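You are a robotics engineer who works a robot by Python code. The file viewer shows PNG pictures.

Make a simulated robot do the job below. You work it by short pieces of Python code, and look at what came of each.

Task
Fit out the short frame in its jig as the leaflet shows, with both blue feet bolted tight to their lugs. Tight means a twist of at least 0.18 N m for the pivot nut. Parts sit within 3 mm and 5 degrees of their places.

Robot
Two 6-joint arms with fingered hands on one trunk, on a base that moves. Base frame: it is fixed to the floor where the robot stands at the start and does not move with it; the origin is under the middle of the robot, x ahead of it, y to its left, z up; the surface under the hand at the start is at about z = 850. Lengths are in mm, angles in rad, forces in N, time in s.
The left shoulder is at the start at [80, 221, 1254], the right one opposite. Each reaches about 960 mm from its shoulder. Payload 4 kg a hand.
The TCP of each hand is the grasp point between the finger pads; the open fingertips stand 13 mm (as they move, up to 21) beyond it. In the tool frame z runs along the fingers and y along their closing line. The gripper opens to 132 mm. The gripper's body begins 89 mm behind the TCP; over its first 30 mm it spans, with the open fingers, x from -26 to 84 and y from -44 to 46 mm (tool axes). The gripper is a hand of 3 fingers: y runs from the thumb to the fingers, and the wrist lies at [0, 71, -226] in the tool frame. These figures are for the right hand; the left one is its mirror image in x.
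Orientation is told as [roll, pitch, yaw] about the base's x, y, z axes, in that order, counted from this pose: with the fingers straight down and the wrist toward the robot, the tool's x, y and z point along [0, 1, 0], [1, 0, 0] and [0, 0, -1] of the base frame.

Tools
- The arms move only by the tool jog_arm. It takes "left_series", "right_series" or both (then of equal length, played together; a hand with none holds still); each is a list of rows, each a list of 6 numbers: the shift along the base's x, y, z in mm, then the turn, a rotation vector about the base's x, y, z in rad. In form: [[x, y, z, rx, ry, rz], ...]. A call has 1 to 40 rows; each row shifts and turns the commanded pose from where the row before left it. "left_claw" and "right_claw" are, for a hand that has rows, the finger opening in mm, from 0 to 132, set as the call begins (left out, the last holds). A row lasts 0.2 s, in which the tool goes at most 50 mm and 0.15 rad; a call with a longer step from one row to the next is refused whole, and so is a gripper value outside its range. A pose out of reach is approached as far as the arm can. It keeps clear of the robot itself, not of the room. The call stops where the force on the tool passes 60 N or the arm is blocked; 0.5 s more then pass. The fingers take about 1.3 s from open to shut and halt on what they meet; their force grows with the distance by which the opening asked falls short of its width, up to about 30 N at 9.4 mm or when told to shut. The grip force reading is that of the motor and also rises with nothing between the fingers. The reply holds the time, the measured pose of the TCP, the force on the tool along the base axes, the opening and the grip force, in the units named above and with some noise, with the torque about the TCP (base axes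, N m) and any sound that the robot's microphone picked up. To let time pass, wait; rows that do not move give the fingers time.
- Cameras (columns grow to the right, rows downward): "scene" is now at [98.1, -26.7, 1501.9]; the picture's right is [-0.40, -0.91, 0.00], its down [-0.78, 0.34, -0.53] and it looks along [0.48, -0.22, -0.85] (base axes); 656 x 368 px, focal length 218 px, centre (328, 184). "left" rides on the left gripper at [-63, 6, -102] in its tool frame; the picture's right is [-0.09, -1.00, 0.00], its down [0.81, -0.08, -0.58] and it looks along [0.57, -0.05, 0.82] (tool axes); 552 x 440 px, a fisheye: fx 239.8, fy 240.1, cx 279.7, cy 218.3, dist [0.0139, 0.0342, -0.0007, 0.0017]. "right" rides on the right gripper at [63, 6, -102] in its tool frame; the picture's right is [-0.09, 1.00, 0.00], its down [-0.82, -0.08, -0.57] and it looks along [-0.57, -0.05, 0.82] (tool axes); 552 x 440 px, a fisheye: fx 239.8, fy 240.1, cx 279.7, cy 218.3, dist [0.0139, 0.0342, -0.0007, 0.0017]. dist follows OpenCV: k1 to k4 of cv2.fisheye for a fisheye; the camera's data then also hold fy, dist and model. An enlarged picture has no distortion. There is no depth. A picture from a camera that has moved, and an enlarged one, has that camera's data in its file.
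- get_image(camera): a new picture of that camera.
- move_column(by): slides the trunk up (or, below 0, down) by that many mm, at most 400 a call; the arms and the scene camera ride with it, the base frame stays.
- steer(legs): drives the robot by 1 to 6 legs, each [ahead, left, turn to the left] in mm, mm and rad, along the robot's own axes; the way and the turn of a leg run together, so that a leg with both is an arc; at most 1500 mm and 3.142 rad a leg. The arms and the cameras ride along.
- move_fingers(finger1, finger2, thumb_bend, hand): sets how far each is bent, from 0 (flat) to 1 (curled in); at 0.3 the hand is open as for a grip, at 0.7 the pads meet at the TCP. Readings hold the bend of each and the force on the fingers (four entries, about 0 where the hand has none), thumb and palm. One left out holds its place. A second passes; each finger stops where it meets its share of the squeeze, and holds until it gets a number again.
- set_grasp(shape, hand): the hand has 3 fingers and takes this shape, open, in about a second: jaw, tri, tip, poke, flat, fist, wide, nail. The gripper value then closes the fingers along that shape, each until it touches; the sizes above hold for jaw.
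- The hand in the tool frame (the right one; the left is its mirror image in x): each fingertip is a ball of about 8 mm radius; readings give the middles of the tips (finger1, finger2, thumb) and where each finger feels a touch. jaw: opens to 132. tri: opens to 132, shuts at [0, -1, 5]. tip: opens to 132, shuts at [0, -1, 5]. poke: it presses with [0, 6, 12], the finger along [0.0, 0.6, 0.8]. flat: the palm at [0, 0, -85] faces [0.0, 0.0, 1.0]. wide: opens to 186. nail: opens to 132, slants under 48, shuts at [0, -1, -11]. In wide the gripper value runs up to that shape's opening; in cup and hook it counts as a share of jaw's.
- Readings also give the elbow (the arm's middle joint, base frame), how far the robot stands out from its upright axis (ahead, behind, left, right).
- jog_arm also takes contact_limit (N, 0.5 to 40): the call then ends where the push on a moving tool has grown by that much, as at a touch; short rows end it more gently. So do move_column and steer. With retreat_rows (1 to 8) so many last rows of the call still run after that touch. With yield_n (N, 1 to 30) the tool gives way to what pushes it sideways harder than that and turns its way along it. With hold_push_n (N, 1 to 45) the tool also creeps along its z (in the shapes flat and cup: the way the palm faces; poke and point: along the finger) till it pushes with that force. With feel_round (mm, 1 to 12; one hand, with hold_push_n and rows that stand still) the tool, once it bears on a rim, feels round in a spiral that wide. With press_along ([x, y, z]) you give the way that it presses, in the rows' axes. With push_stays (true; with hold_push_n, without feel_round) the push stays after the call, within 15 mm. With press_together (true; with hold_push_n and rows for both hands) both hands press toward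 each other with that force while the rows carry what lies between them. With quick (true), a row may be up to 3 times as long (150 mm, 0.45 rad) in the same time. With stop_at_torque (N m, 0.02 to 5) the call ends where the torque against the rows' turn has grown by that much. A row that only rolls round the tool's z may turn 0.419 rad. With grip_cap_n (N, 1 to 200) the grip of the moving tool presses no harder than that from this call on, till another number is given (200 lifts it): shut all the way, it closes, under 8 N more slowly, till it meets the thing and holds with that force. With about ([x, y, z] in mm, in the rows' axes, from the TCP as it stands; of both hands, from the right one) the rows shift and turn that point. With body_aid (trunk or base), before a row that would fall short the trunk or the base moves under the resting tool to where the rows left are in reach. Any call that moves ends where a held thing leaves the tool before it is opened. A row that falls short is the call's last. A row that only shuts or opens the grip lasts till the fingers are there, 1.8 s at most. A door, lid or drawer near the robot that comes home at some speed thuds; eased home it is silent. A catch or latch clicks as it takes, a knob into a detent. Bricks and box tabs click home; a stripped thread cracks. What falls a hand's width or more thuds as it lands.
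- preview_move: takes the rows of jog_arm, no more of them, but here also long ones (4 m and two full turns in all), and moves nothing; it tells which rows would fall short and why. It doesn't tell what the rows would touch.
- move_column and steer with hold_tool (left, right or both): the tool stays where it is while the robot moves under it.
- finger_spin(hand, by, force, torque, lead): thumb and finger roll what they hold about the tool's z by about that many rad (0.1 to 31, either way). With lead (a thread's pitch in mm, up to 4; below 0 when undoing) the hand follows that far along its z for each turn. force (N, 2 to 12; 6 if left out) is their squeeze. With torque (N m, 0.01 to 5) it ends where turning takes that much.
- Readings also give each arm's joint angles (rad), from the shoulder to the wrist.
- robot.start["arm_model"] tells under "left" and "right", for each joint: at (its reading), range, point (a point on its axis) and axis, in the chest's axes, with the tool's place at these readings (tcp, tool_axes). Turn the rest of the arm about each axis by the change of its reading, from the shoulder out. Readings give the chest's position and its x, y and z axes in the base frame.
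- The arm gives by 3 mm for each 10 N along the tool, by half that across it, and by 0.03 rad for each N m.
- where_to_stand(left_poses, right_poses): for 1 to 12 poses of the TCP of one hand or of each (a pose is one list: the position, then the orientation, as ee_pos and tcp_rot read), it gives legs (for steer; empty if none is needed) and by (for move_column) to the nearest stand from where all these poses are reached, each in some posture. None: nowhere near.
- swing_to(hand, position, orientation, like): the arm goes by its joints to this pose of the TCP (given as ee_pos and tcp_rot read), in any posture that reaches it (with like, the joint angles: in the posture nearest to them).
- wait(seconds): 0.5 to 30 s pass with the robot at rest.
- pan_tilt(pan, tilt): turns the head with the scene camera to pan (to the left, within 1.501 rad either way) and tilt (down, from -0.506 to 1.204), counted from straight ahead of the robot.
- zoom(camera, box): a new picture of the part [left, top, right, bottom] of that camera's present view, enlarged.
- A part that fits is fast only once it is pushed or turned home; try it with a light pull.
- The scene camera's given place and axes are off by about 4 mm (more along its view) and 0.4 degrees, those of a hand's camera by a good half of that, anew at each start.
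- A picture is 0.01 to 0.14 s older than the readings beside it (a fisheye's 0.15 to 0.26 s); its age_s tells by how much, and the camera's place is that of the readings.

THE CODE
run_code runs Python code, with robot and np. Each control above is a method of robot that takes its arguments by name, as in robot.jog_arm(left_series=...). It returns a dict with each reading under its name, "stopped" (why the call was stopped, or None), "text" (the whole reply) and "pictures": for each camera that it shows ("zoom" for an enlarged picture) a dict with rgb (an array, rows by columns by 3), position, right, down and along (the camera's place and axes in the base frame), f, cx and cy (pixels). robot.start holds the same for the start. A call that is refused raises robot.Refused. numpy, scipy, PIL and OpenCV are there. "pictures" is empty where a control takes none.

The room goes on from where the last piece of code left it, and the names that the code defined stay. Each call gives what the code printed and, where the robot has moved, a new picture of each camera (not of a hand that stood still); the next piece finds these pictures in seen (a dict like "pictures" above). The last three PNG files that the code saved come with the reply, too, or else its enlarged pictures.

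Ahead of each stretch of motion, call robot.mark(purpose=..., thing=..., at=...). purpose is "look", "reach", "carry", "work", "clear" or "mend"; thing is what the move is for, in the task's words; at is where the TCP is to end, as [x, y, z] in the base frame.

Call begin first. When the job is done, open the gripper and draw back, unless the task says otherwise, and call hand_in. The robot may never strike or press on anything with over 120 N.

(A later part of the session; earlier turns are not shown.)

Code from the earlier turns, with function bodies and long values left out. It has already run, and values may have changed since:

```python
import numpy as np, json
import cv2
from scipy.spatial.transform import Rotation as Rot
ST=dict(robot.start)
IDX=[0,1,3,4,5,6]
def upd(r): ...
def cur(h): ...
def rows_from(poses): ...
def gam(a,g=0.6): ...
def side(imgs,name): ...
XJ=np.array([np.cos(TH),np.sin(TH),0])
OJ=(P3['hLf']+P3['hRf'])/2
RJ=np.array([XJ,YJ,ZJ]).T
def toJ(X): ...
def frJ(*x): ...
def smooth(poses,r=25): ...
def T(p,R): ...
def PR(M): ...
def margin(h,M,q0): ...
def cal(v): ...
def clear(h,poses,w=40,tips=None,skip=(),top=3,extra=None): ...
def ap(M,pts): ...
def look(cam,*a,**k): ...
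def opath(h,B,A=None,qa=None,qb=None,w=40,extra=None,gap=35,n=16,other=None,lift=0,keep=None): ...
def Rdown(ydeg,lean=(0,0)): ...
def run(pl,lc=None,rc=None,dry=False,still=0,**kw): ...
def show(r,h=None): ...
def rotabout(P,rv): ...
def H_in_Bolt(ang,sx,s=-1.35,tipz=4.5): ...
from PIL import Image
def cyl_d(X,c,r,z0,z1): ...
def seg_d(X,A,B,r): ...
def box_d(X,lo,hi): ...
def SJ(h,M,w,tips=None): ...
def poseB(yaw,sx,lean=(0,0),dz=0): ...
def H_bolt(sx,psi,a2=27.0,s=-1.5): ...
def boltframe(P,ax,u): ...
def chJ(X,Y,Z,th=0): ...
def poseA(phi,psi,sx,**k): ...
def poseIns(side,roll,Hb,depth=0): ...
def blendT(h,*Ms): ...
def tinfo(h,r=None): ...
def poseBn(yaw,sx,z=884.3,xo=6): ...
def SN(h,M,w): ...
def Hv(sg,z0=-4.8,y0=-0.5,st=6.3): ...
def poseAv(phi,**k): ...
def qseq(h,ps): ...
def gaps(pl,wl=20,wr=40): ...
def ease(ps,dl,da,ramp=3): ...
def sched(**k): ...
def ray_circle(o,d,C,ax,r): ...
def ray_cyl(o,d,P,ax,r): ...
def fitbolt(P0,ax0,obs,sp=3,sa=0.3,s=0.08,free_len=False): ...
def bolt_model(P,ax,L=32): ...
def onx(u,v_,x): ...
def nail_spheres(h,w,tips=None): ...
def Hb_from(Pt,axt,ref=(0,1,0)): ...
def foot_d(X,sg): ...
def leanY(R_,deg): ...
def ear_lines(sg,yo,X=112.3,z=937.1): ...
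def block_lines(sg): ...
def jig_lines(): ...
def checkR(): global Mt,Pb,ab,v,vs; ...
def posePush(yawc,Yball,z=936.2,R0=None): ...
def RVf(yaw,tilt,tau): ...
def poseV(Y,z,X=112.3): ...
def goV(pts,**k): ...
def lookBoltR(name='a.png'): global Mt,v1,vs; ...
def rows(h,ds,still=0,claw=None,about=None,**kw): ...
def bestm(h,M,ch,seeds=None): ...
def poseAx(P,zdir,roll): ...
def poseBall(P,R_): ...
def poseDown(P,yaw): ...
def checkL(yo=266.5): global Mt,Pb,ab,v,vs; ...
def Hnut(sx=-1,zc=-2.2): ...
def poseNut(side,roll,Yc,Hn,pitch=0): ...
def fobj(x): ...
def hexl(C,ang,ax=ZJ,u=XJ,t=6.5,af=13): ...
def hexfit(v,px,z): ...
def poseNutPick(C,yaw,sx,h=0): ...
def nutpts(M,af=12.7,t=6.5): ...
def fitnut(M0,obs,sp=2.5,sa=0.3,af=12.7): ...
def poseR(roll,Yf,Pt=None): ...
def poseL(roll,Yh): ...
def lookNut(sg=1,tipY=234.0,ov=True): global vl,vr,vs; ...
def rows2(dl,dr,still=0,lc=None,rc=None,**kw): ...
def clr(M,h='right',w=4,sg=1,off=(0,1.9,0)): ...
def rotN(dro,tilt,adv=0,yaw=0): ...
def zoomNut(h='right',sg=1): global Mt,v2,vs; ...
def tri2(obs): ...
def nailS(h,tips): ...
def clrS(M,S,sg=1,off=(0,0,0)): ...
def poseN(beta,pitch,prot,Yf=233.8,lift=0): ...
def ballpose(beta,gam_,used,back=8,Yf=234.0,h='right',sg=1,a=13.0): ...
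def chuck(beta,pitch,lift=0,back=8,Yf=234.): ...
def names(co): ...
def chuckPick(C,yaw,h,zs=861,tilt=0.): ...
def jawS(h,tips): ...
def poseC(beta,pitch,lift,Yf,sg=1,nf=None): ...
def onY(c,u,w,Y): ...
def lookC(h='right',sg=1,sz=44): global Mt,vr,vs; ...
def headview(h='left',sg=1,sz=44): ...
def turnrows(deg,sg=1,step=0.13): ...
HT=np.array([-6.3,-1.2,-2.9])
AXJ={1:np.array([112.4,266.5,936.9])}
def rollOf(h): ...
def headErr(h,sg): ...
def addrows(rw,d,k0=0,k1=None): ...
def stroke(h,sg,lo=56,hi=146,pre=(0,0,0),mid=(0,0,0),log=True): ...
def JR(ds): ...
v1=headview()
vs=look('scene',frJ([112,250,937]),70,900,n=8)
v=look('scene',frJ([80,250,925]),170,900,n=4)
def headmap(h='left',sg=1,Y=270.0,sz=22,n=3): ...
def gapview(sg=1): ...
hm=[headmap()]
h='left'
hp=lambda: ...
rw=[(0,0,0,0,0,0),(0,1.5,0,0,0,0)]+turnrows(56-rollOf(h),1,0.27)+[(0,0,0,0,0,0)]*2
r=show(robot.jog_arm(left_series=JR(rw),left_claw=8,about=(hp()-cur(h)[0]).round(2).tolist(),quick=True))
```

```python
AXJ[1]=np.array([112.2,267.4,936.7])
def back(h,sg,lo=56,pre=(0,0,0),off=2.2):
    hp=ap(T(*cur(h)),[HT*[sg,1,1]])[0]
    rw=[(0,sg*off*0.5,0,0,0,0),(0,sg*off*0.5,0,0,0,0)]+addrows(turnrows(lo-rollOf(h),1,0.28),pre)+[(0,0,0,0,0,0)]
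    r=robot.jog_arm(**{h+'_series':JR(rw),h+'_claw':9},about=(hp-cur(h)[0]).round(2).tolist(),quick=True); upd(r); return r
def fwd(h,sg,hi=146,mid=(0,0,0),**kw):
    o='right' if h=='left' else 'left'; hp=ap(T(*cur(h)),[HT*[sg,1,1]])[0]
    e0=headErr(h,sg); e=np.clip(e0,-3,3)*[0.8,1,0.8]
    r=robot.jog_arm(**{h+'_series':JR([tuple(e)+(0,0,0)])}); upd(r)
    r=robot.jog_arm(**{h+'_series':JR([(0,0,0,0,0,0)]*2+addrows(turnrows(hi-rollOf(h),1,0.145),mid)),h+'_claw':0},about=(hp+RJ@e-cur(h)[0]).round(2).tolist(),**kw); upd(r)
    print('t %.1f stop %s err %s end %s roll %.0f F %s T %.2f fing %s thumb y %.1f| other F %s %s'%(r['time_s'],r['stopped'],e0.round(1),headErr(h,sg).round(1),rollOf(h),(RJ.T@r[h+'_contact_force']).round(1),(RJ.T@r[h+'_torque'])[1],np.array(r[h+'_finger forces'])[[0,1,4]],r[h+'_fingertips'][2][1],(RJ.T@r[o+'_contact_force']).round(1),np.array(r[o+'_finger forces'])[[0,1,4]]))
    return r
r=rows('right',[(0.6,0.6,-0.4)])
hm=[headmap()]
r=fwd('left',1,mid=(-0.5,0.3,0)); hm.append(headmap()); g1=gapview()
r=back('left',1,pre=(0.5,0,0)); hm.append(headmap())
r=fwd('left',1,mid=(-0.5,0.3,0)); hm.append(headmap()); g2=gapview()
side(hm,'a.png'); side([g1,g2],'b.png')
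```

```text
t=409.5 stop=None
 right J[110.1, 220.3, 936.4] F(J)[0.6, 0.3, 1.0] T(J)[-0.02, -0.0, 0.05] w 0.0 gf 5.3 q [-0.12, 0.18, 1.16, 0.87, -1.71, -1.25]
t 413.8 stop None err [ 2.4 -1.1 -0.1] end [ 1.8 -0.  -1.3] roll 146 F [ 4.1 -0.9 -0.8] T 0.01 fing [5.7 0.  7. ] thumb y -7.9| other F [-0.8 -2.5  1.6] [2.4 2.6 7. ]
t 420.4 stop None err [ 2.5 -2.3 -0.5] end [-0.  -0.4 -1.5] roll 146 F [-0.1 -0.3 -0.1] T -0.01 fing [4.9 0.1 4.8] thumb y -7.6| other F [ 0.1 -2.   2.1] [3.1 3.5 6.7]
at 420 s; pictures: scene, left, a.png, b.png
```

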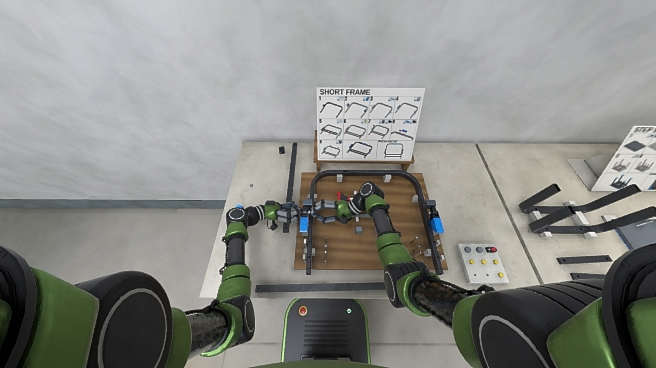

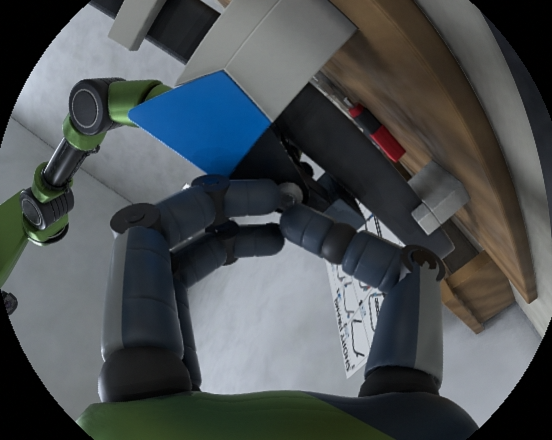

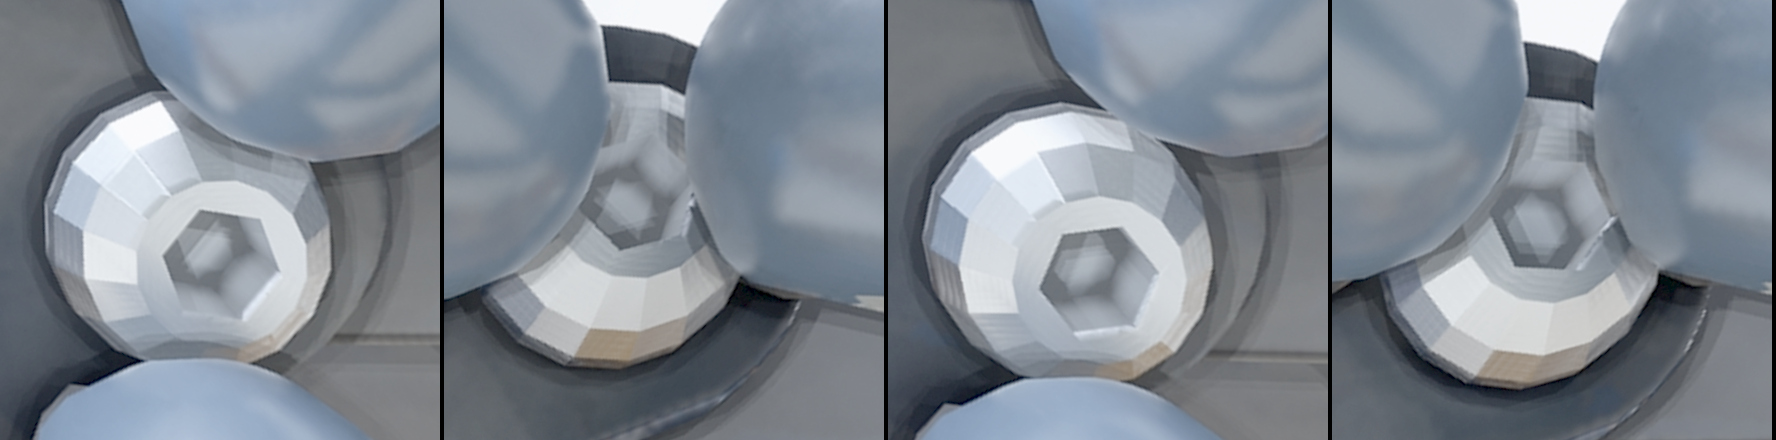

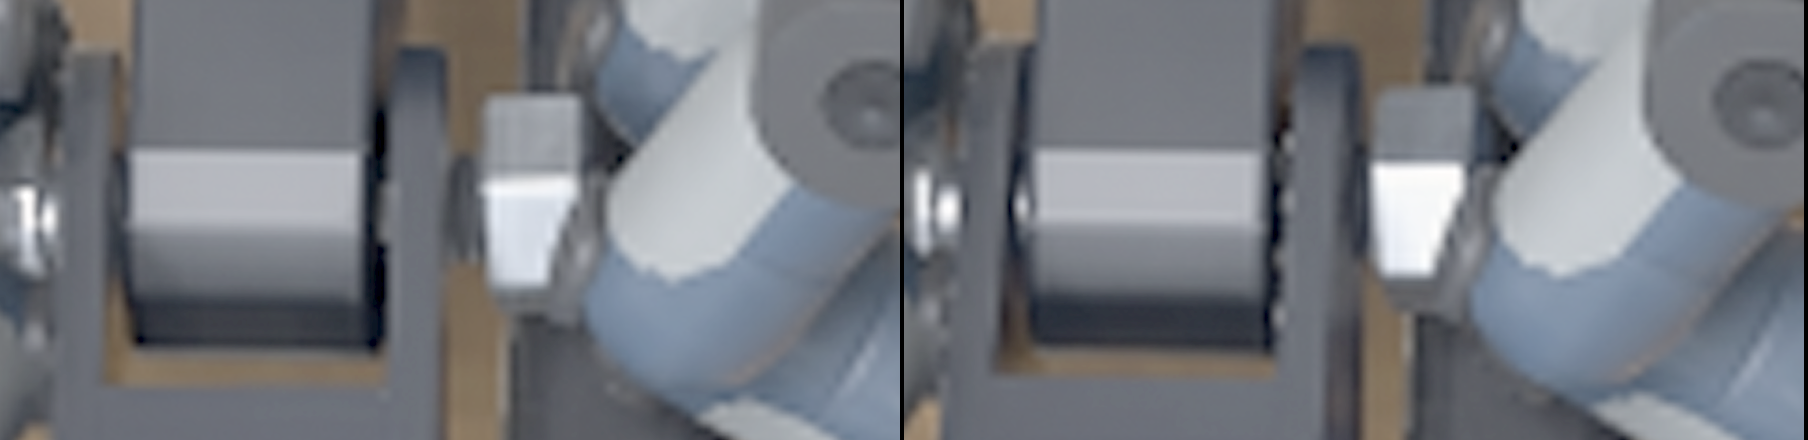

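```python
hm=[];gv=[]
for k in range(3):
    r=back('left',1,pre=(1.5,0,0)); hm.append(headmap(n=1)[::2,::2])
    r=fwd('left',1,mid=(-0.3,0.0,-0.5)); hm.append(headmap(n=2)[::2,::2]); gv.append(gapview()[:,:700])
    if r['stopped']: break
side([cv2.resize(x,(300,300)) for x in hm],'a.png'); side(gv[-2:],'b.png')
```

```text
t 427.0 stop None err [-1.9 -3.2 -1.2] end [-1.1 -0.8 -2. ] roll 146 F [-1.2  0.   4.9] T 0.06 fing [6.9 0.  2.5] thumb y -7.1| other F [-0.2 -0.8  1.6] [3.6 3.1 5.2]
t 433.8 stop None err [-3.2 -1.2 -0.4] end [-0.5 -0.   0.8] roll 146 F [-0.4  0.7  2.3] T 0.03 fing [6.4 0.  6.1] thumb y -7.4| other F [-0.1  0.1  1.3] [3.2 3.5 5.5]
t 440.4 stop None err [-0.2 -3.5 -0.1] end [ 0.6  0.3 -1.6] roll 146 F [ 1.5 -0.8  3.9] T 0.01 fing [5.6 0.  5.8] thumb y -9.1| other F [-0.7 -0.9  1.9] [2.5 1.9 5.6]
at 440 s; pictures: scene, a.png, b.png
```

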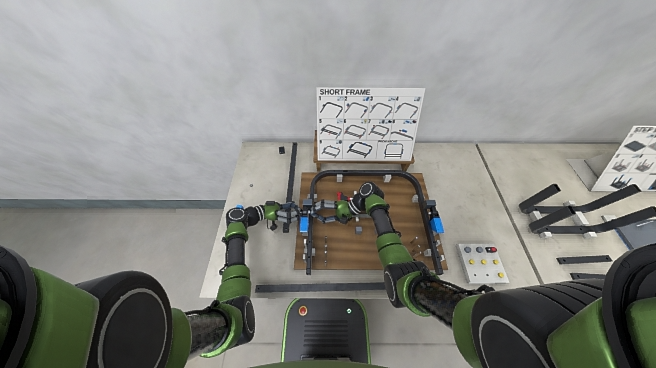

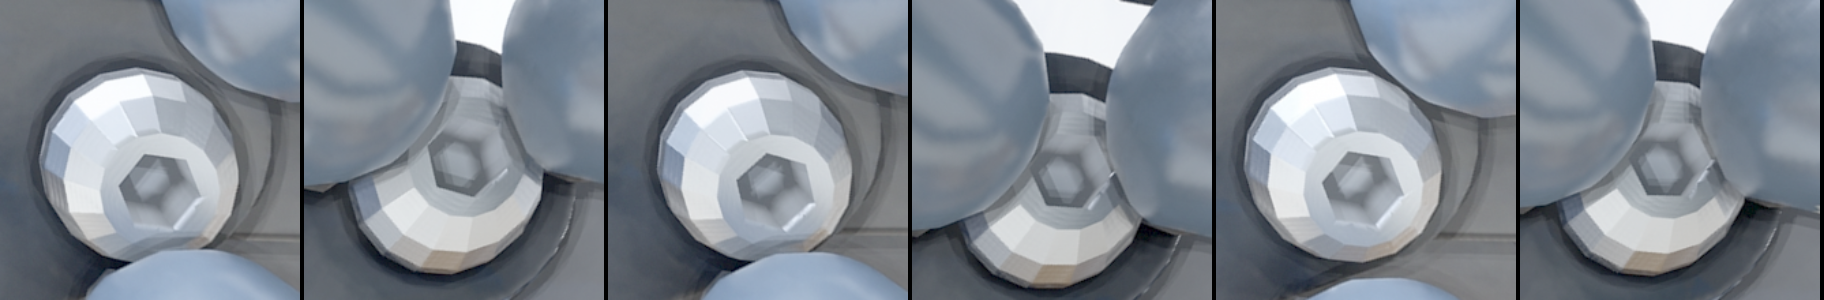

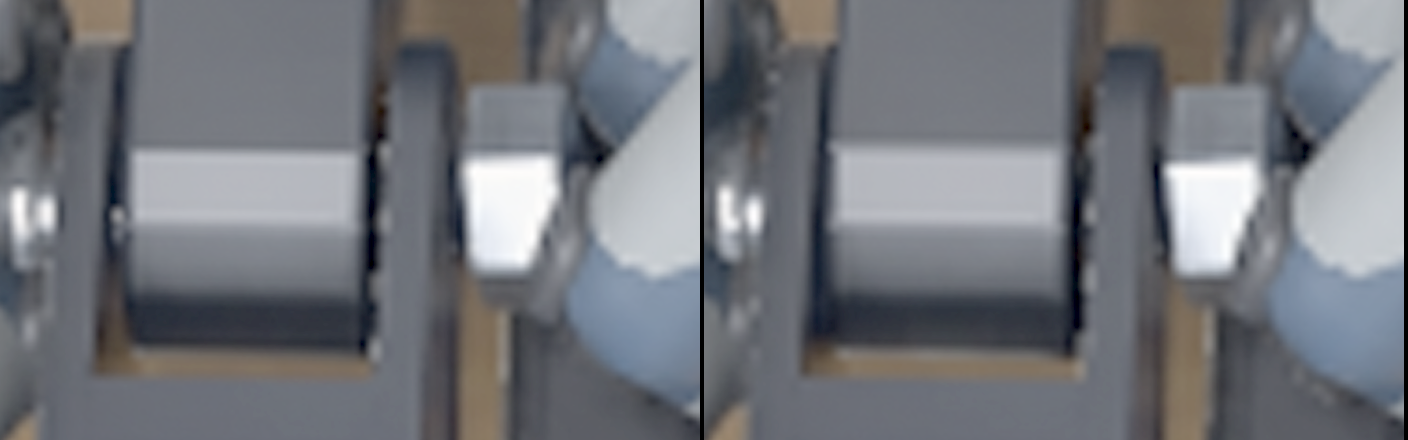

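```python
hm=[]
r=back('left',1,pre=(0.5,0,-1.0),off=1.6); hm.append(headmap(n=2))
r=fwd('left',1,mid=(0,0.0,1.2),grip_cap_n=13,yield_n=1.5); hm.append(headmap(n=2))
print(r['text'][:200] if r['stopped'] else '')
side(hm+[gapview()],'a.png')
```

```text
t 447.5 stop None err [ 1.6 -1.2 -1.2] end [ 1.5 -0.7 -1.7] roll 146 F [-0.   0.3  0.2] T 0.00 fing [6.  0.1 7.6] thumb y -8.9| other F [-0.1 -0.7  1.2] [2.3 2.4 5.3]
at 448 s; pictures: scene, a.png
```

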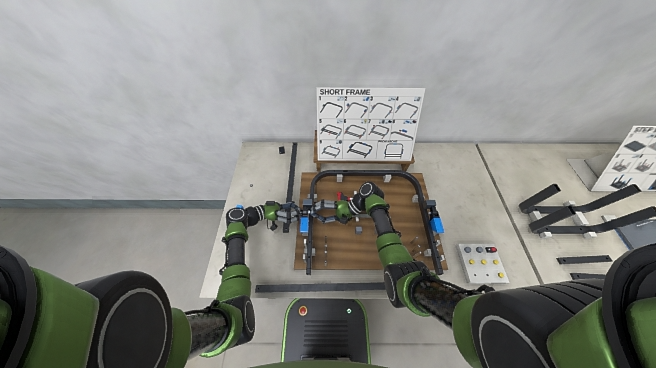

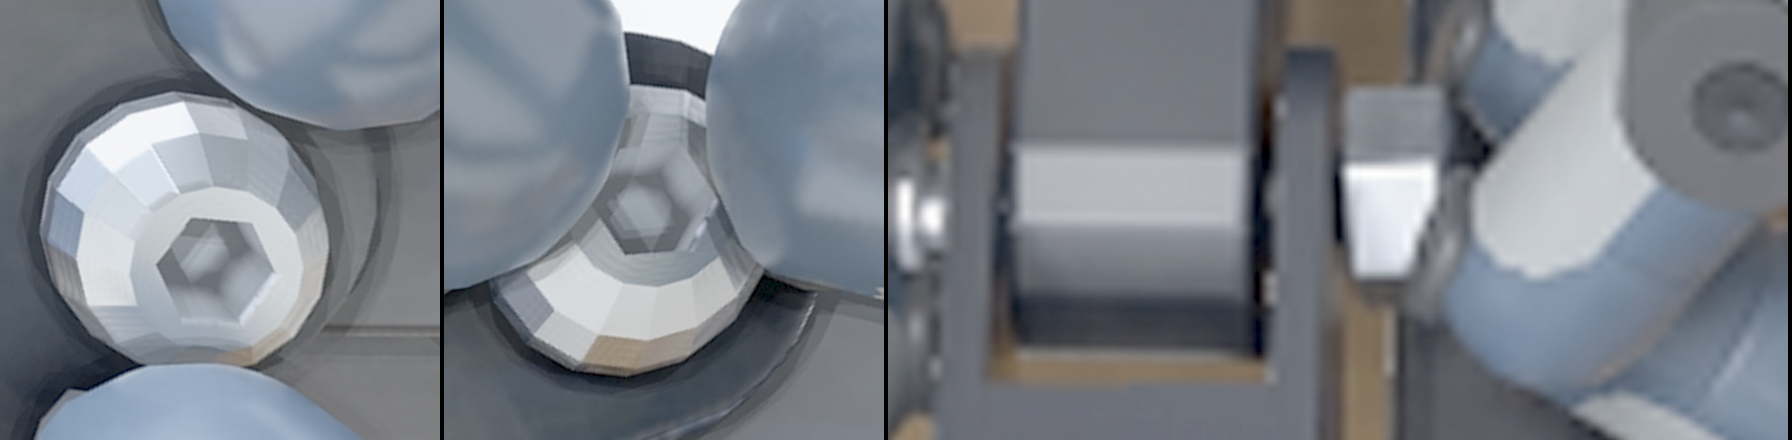

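```python
hm=[];gv=[]
for k in range(3):
    r=back('left',1,pre=(1.3,0,-1.3),off=1.6); hm.append(headmap(n=1))
    r=fwd('left',1,mid=(0,0.0,1.2),yield_n=1.5); hm.append(headmap(n=2)); gv.append(gapview()[:,:600])
    if r['stopped']: break
side([cv2.resize(x,(320,320)) for x in hm],'a.png'); side(gv,'b.png')
```

```text
t 456.0 stop None err [-0.3 -2.   0.1] end [-0.1 -1.2 -0.7] roll 146 F [ 0.8  1.6 -0.6] T -0.01 fing [5.6 0.  4.5] thumb y -9.1| other F [-0.  -2.7  0.4] [0. 0. 0.]
t 467.3 stop None err [-1.1 -2.2 -0.8] end [-2.1 -0.6 -1.9] roll 146 F [-2.4  0.2  0.3] T 0.02 fing [4.8 0.1 2.6] thumb y -7.8| other F [ 0.4 -0.6  0.7] [0. 0. 0.]
t 480.0 stop None err [-3.1 -3.2 -2.1] end [-0.9 -0.1 -0.9] roll 145 F [-2.2  0.5  0.8] T -0.02 fing [4.4 0.  3.1] thumb y -9.1| other F [-0.4 -1.8  1.6] [0.  0.  5.4]
at 480 s; pictures: scene, a.png, b.png
```

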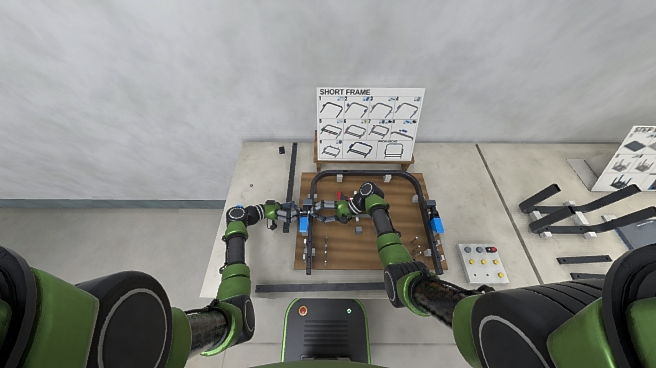

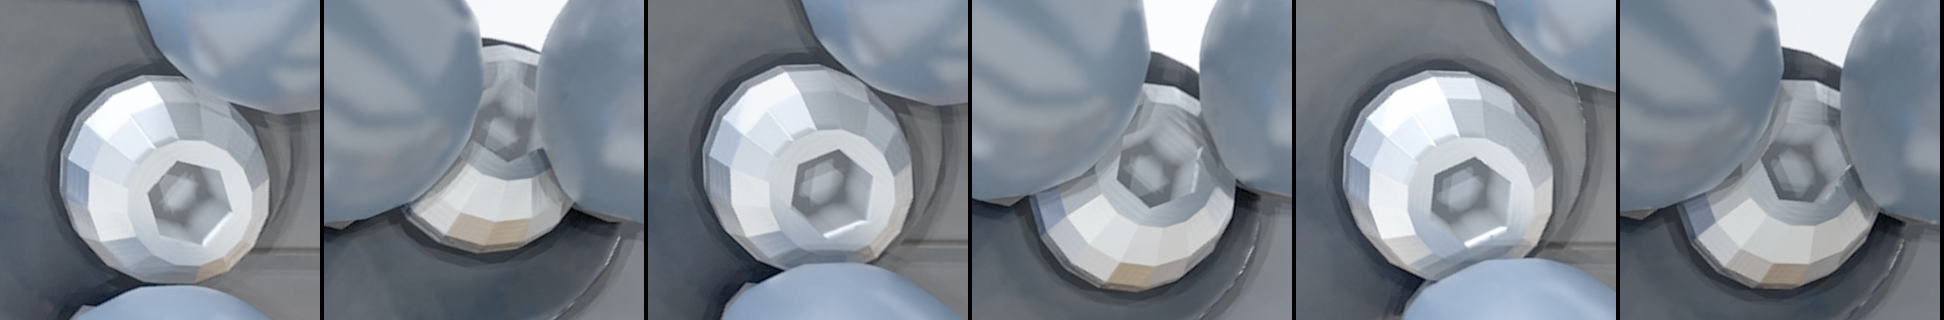

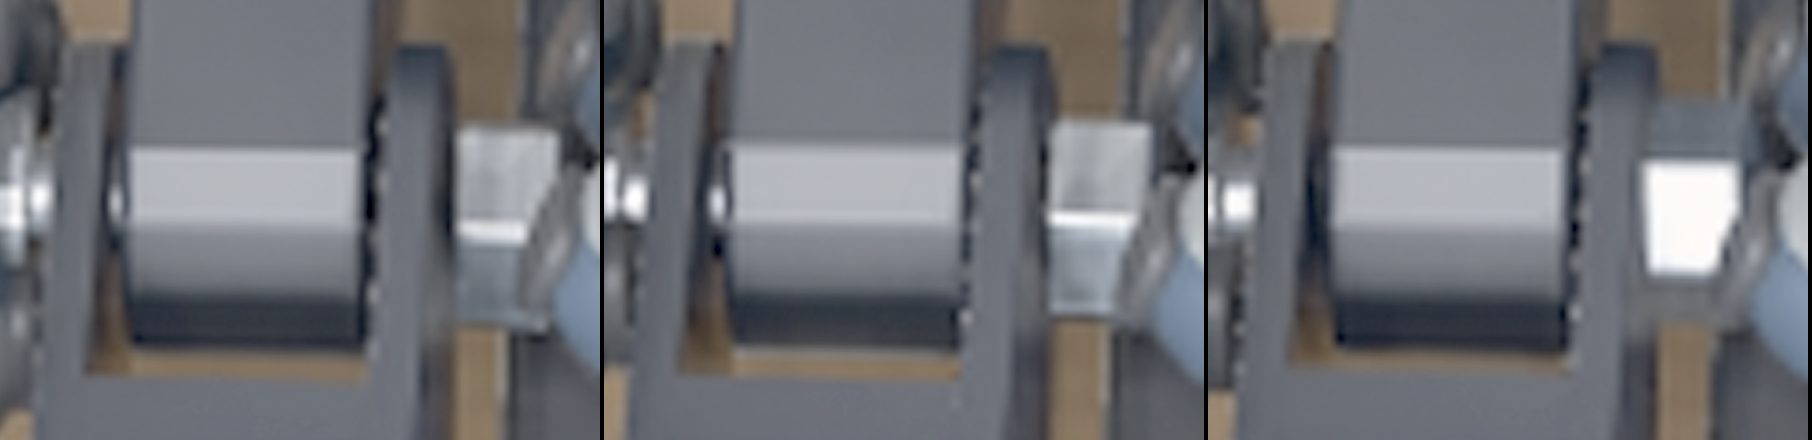

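```python
Mg=poseDown([126,8,935],180)
m,qs=margin('right',Mg,[-0.5,0.0,0,1.7,-0.3,-1.2,-2.5]); print(m,qs.round(2))
p0,Ra=cur('right')
A_=(p0+RJ@np.array([-2,-36,10.]),Ra)
ps=opath('right',PR(Mg),A=A_,qb=qs,w=40,gap=30)
path=smooth([(p0,Ra),(p0+RJ@np.array([0,-10,2.]),Ra)]+ps[::3],r=15)
pl={'right':ease(path,36,0.135)}
print(len(pl['right']),clear('right',pl['right'][3:],w=40))
robot.mark(purpose='reach',thing='spanner',at=frJ([126,8,882]).round(0).tolist())
w_=pl['right']
r=run({'right':w_[:4]}) if False else None
print([toJ(p).round(0).tolist() for p,_ in w_[:6]])
```

```text
0.04871249286816015 [-0.17 -0.11  0.    1.94 -0.13 -1.15 -2.95]
 clear right [('caps', (19.7, 0, 43)), ('key', (25.0, 20, 28)), ('spanner', (29.0, 0, 42))]
24 19.7
[[112.0, 220.0, 937.0], [112.0, 214.0, 938.0], [111.0, 194.0, 944.0], [110.0, 181.0, 951.0], [111.0, 175.0, 957.0], [111.0, 168.0, 962.0]]
at 480 s; pictures: none, as the robot has not moved
```

```python
def spPose(Yg,yaw,lean,z=880):
    R_=Rot.from_rotvec(XJ*np.radians(lean)).as_matrix()@Rdown(yaw); return T(frJ([126,Yg,z]),R_)
for Yg in(0,25):
  for lean in(-30,-15,0,15,30,45):
    print(Yg,lean,[(yaw,round(m,2),q[IDX][3:].round(2).tolist()) for yaw in(180,170) for m,q in[margin('right',spPose(Yg,yaw,lean),[-0.2,0.0,0,1.7,0,-1.2,-2.7])]], (RJ.T@spPose(0,180,lean)[:3,2]).round(2))
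for lean in(30,45,60):
    print('y=+X',lean,[(round(m,2),q[IDX][3:].round(2).tolist()) for m,q in[margin('right',spPose(10,0,lean),[-0.2,0.0,0,1.7,0.7,-1.8,0.2])]])
```

```text
0 -30 [(180, np.float64(0.29), [-0.76, -1.16, -2.72]), (170, np.float64(0.45), [-0.87, -1.22, -2.51])] [ 0.   -0.5  -0.87]
0 -15 [(180, np.float64(0.19), [-0.46, -1.06, -2.81]), (170, np.float64(0.39), [-0.6, -1.12, -2.59])] [-0.   -0.26 -0.97]
0 0 [(180, np.float64(0.04), [-0.12, -0.98, -2.96]), (170, np.float64(0.29), [-0.27, -1.03, -2.71])] [ 0.  0. -1.]
0 15 [(180, np.float64(-0.77), [0.14, -0.95, -3.0]), (170, np.float64(0.12), [0.1, -0.97, -2.88])] [ 0.    0.26 -0.97]
0 30 [(180, np.float64(-1.82), [0.36, -0.95, -3.0]), (170, np.float64(-0.39), [0.42, -0.98, -3.0])] [-0.    0.5  -0.87]
0 45 [(180, np.float64(-2.84), [0.58, -0.98, -3.0]), (170, np.float64(-1.39), [0.63, -1.02, -3.0])] [ 0.    0.71 -0.71]
25 -30 [(180, np.float64(0.33), [-0.77, -1.2, -2.67]), (170, np.float64(0.48), [-0.88, -1.26, -2.47])] [ 0.   -0.5  -0.87]
25 -15 [(180, np.float64(0.26), [-0.5, -1.09, -2.75]), (170, np.float64(0.41), [-0.63, -1.15, -2.53])] [-0.   -0.26 -0.97]
25 0 [(180, np.float64(0.13), [-0.17, -1.0, -2.87]), (170, np.float64(0.36), [-0.32, -1.05, -2.64])] [ 0.  0. -1.]
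25 15 [(180, np.float64(-0.27), [0.16, -0.94, -3.0]), (170, np.float64(0.21), [0.04, -0.97, -2.79])] [ 0.    0.26 -0.97]
25 30 [(180, np.float64(-1.35), [0.38, -0.92, -3.0]), (170, np.float64(0.01), [0.42, -0.95, -2.99])] [-0.    0.5  -0.87]
25 45 [(180, np.float64(-2.42), [0.59, -0.94, -3.0]), (170, np.float64(-0.99), [0.65, -0.97, -3.0])] [ 0.    0.71 -0.71]
y=+X 30 [(np.float64(-2.92), [0.44, -2.01, -0.18])]
y=+X 45 [(np.float64(-2.06), [0.42, -2.01, -0.63])]
y=+X 60 [(np.float64(-0.73), [0.5, -1.94, -0.84])]
at 480 s; pictures: none, as the robot has not moved
```

```python
Mg=poseDown([126,12,935],174)
m,qs=margin('right',Mg,[-0.5,0.0,0,1.7,-0.3,-1.2,-2.5]); print(m,qs.round(2))
ps=opath('right',PR(Mg),A=A_,qb=qs,w=40,gap=30)
path=smooth([(p0,Ra),(p0+RJ@np.array([0,-10,2.]),Ra)]+ps[::3],r=15)
w_=ease(path,36,0.135)
r=run({'right':w_[:3]})
r=run({'right':[cur('right')]+w_[3:]},rc=36,still=2) if False else show(robot.jog_arm(right_series=rows_from(w_[2:])+[[0]*6]*2,right_claw=36))
tinfo('right')
vT=look('right',frJ([150,20,875]),260,1400,n=3); Image.fromarray(gam(vT['rgb'],0.8)).save('a.png')
Image.fromarray(gam(look('scene',frJ([100,250,937]),90,900,n=6)['rgb'],0.55)).save('b.png')
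```

```text
0.1916258451699595 [-0.21 -0.1   0.    1.94 -0.22 -1.17 -2.81]
 right: 2 rows, ik err 0.0000, margins [1.75 0.64 1.1  1.99 0.24 1.73], end q [-0.06  0.18  0.    1.18  0.86 -1.77 -1.27], elbow zmin 1123
t=481.0 stop=None
 right J[112.0, 195.6, 941.6] F(J)[-0.6, -0.3, 0.3] T(J)[-0.03, -0.0, 0.03] w 0.0 gf 6.0 q [-0.06, 0.17, 1.2, 0.86, -1.77, -1.27]
  right J [112.  195.6 941.6]  miss(J) [ 1.4  0.9 -2. ] rot miss [-1.  1. -1.]
t=485.8 stop=None
 left J[115.8, 263.7, 944.6] F(J)[-1.4, -0.1, -0.2] T(J)[0.01, 0.0, -0.01] w 2.2 gf 4.4 q [0.29, -0.04, 1.35, 1.25, -1.2, -2.79]
 right J[125.6, 12.3, 935.4] F(J)[-0.1, 0.9, -0.3] T(J)[0.01, 0.0, 0.0] w 35.6 gf 0.1 q [-0.21, -0.11, 1.95, -0.22, -1.17, -2.81]
  tipsJ [[99.0, 2.8, 928.9], [101.6, 26.2, 929.9], [152.6, 9.0, 931.3]] TCP [125.8  11.9 935.1]
   [] tips [[11.8, 25.7, 6.2], [-11.7, 25.6, 5.2], [0.1, -26.9, 3.9]] F [0.0, 0.0, 0.1, 0.0, 0.0, 0.1]
at 486 s; pictures: scene, right, a.png, b.png
```

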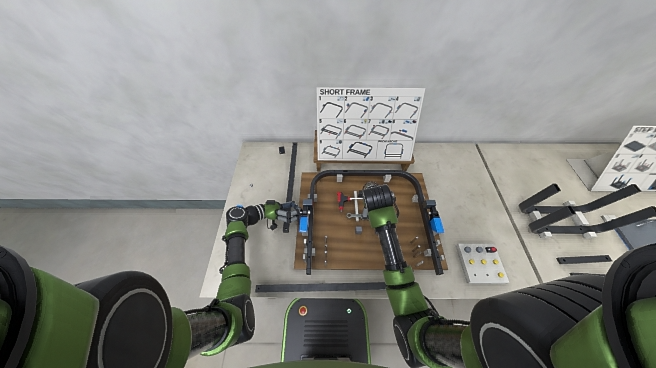

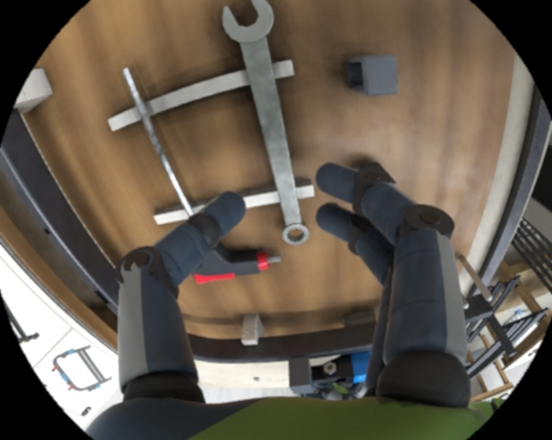

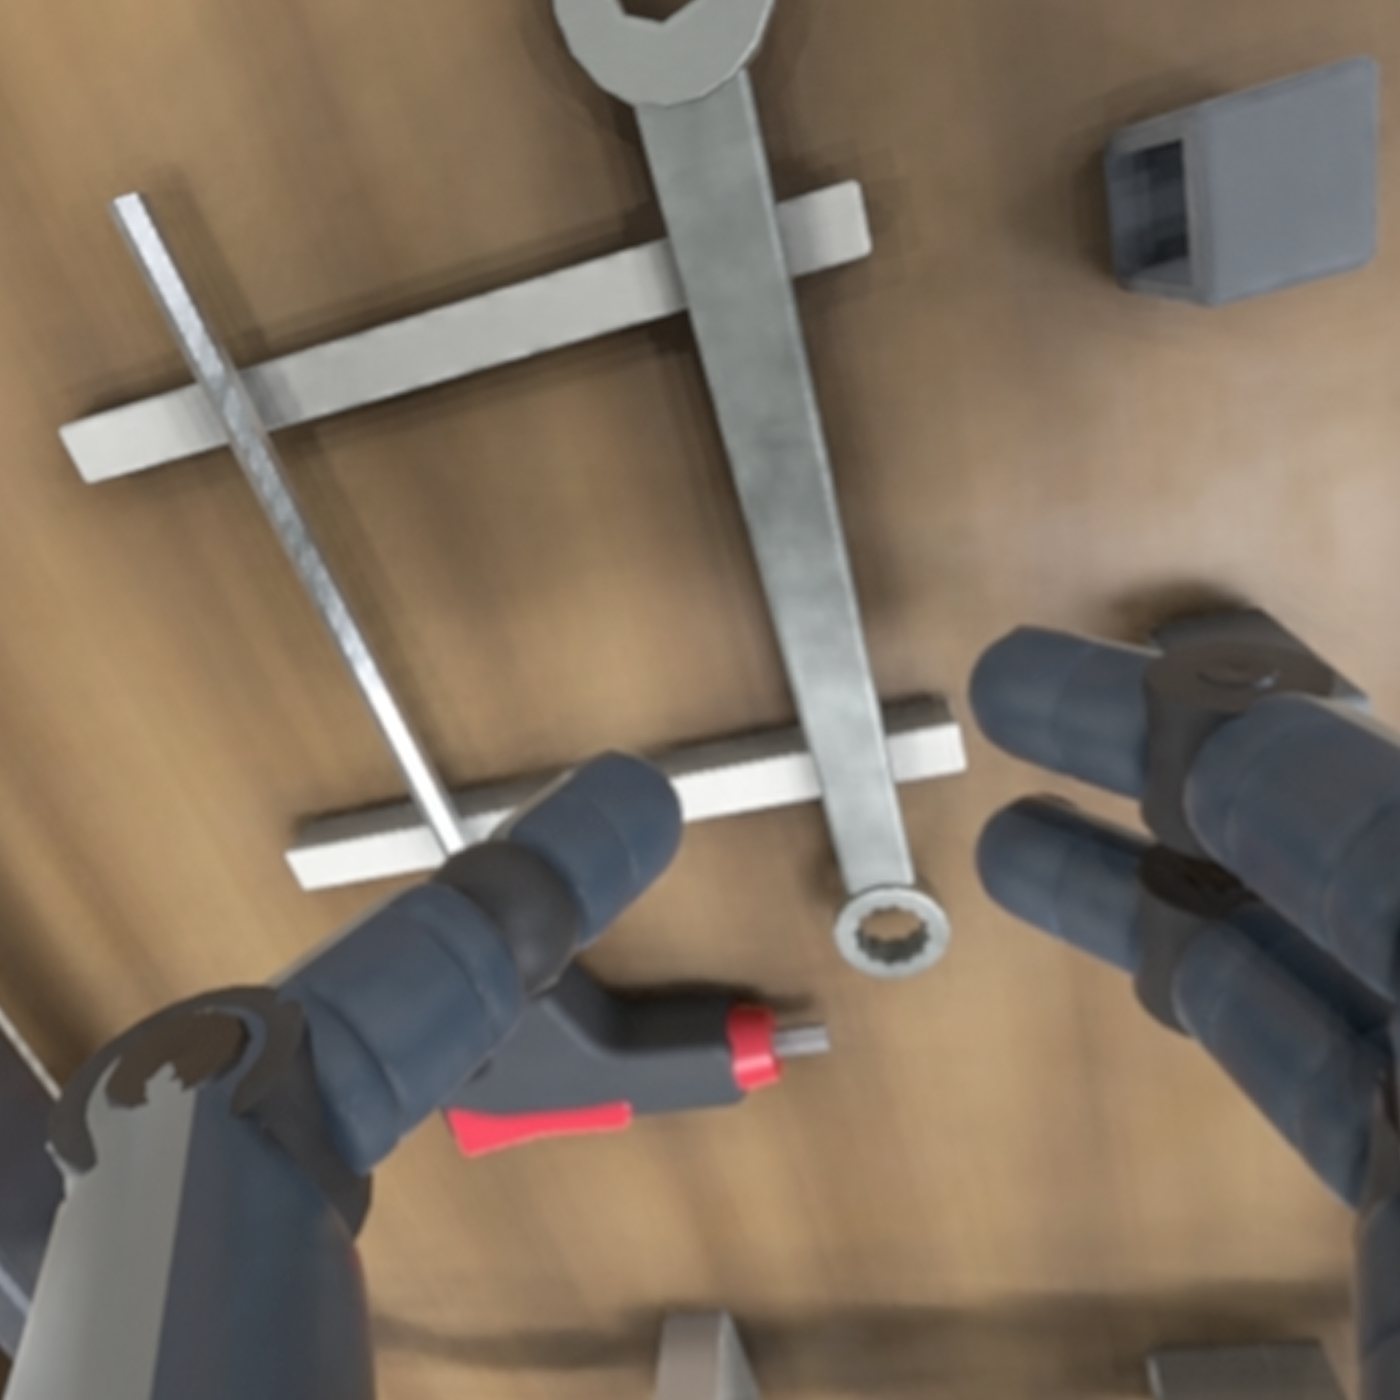

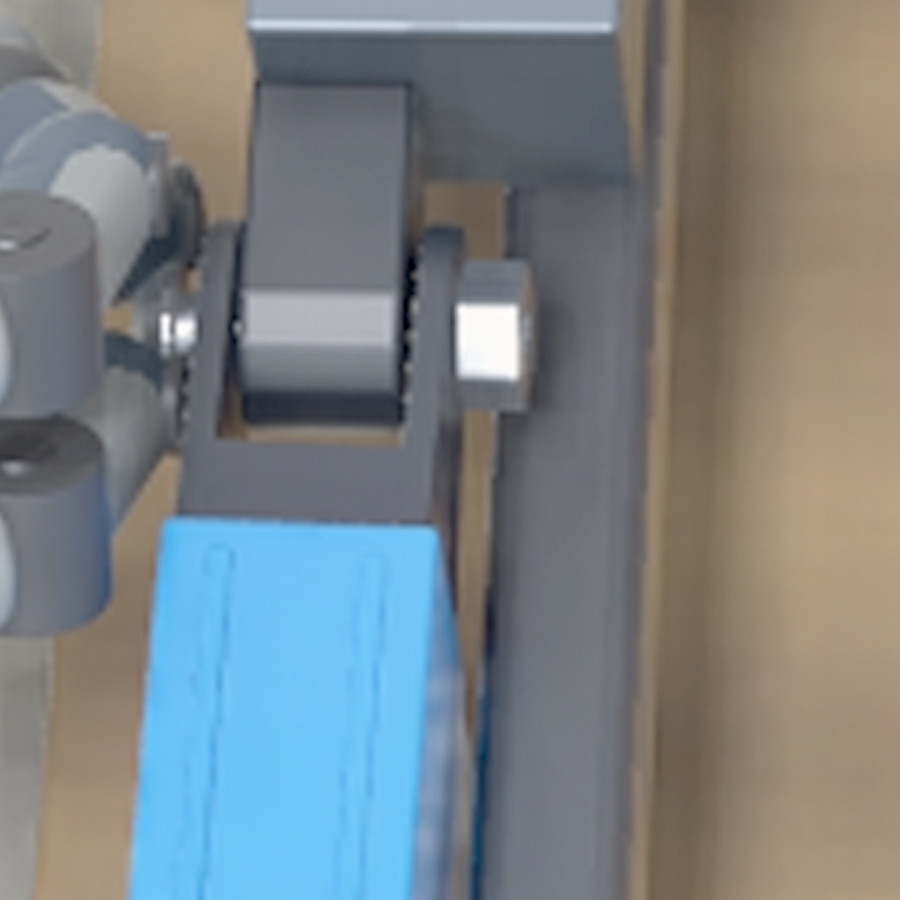

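```python
vA=look('right',frJ([125,74.5,878]),44,900,n=4); vO=look('right',frJ([125,-72,878]),60,900,n=4)
side([gam(vA['rgb'],0.8),gam(vO['rgb'],0.8)],'a.png')
vK=look('scene',frJ([185,85,885]),130,900,n=5); vK2=look('right',frJ([204,-72,889]),30,900,n=4)
side([gam(vK['rgb'],0.7),gam(vK2['rgb'],0.8)],'b.png')
vU=look('right',frJ([100,236,935]),90,1000,n=4); Image.fromarray(gam(vU['rgb'],0.55)).save('c.png')
```

```text
at 486 s; pictures: a.png, b.png, c.png
```

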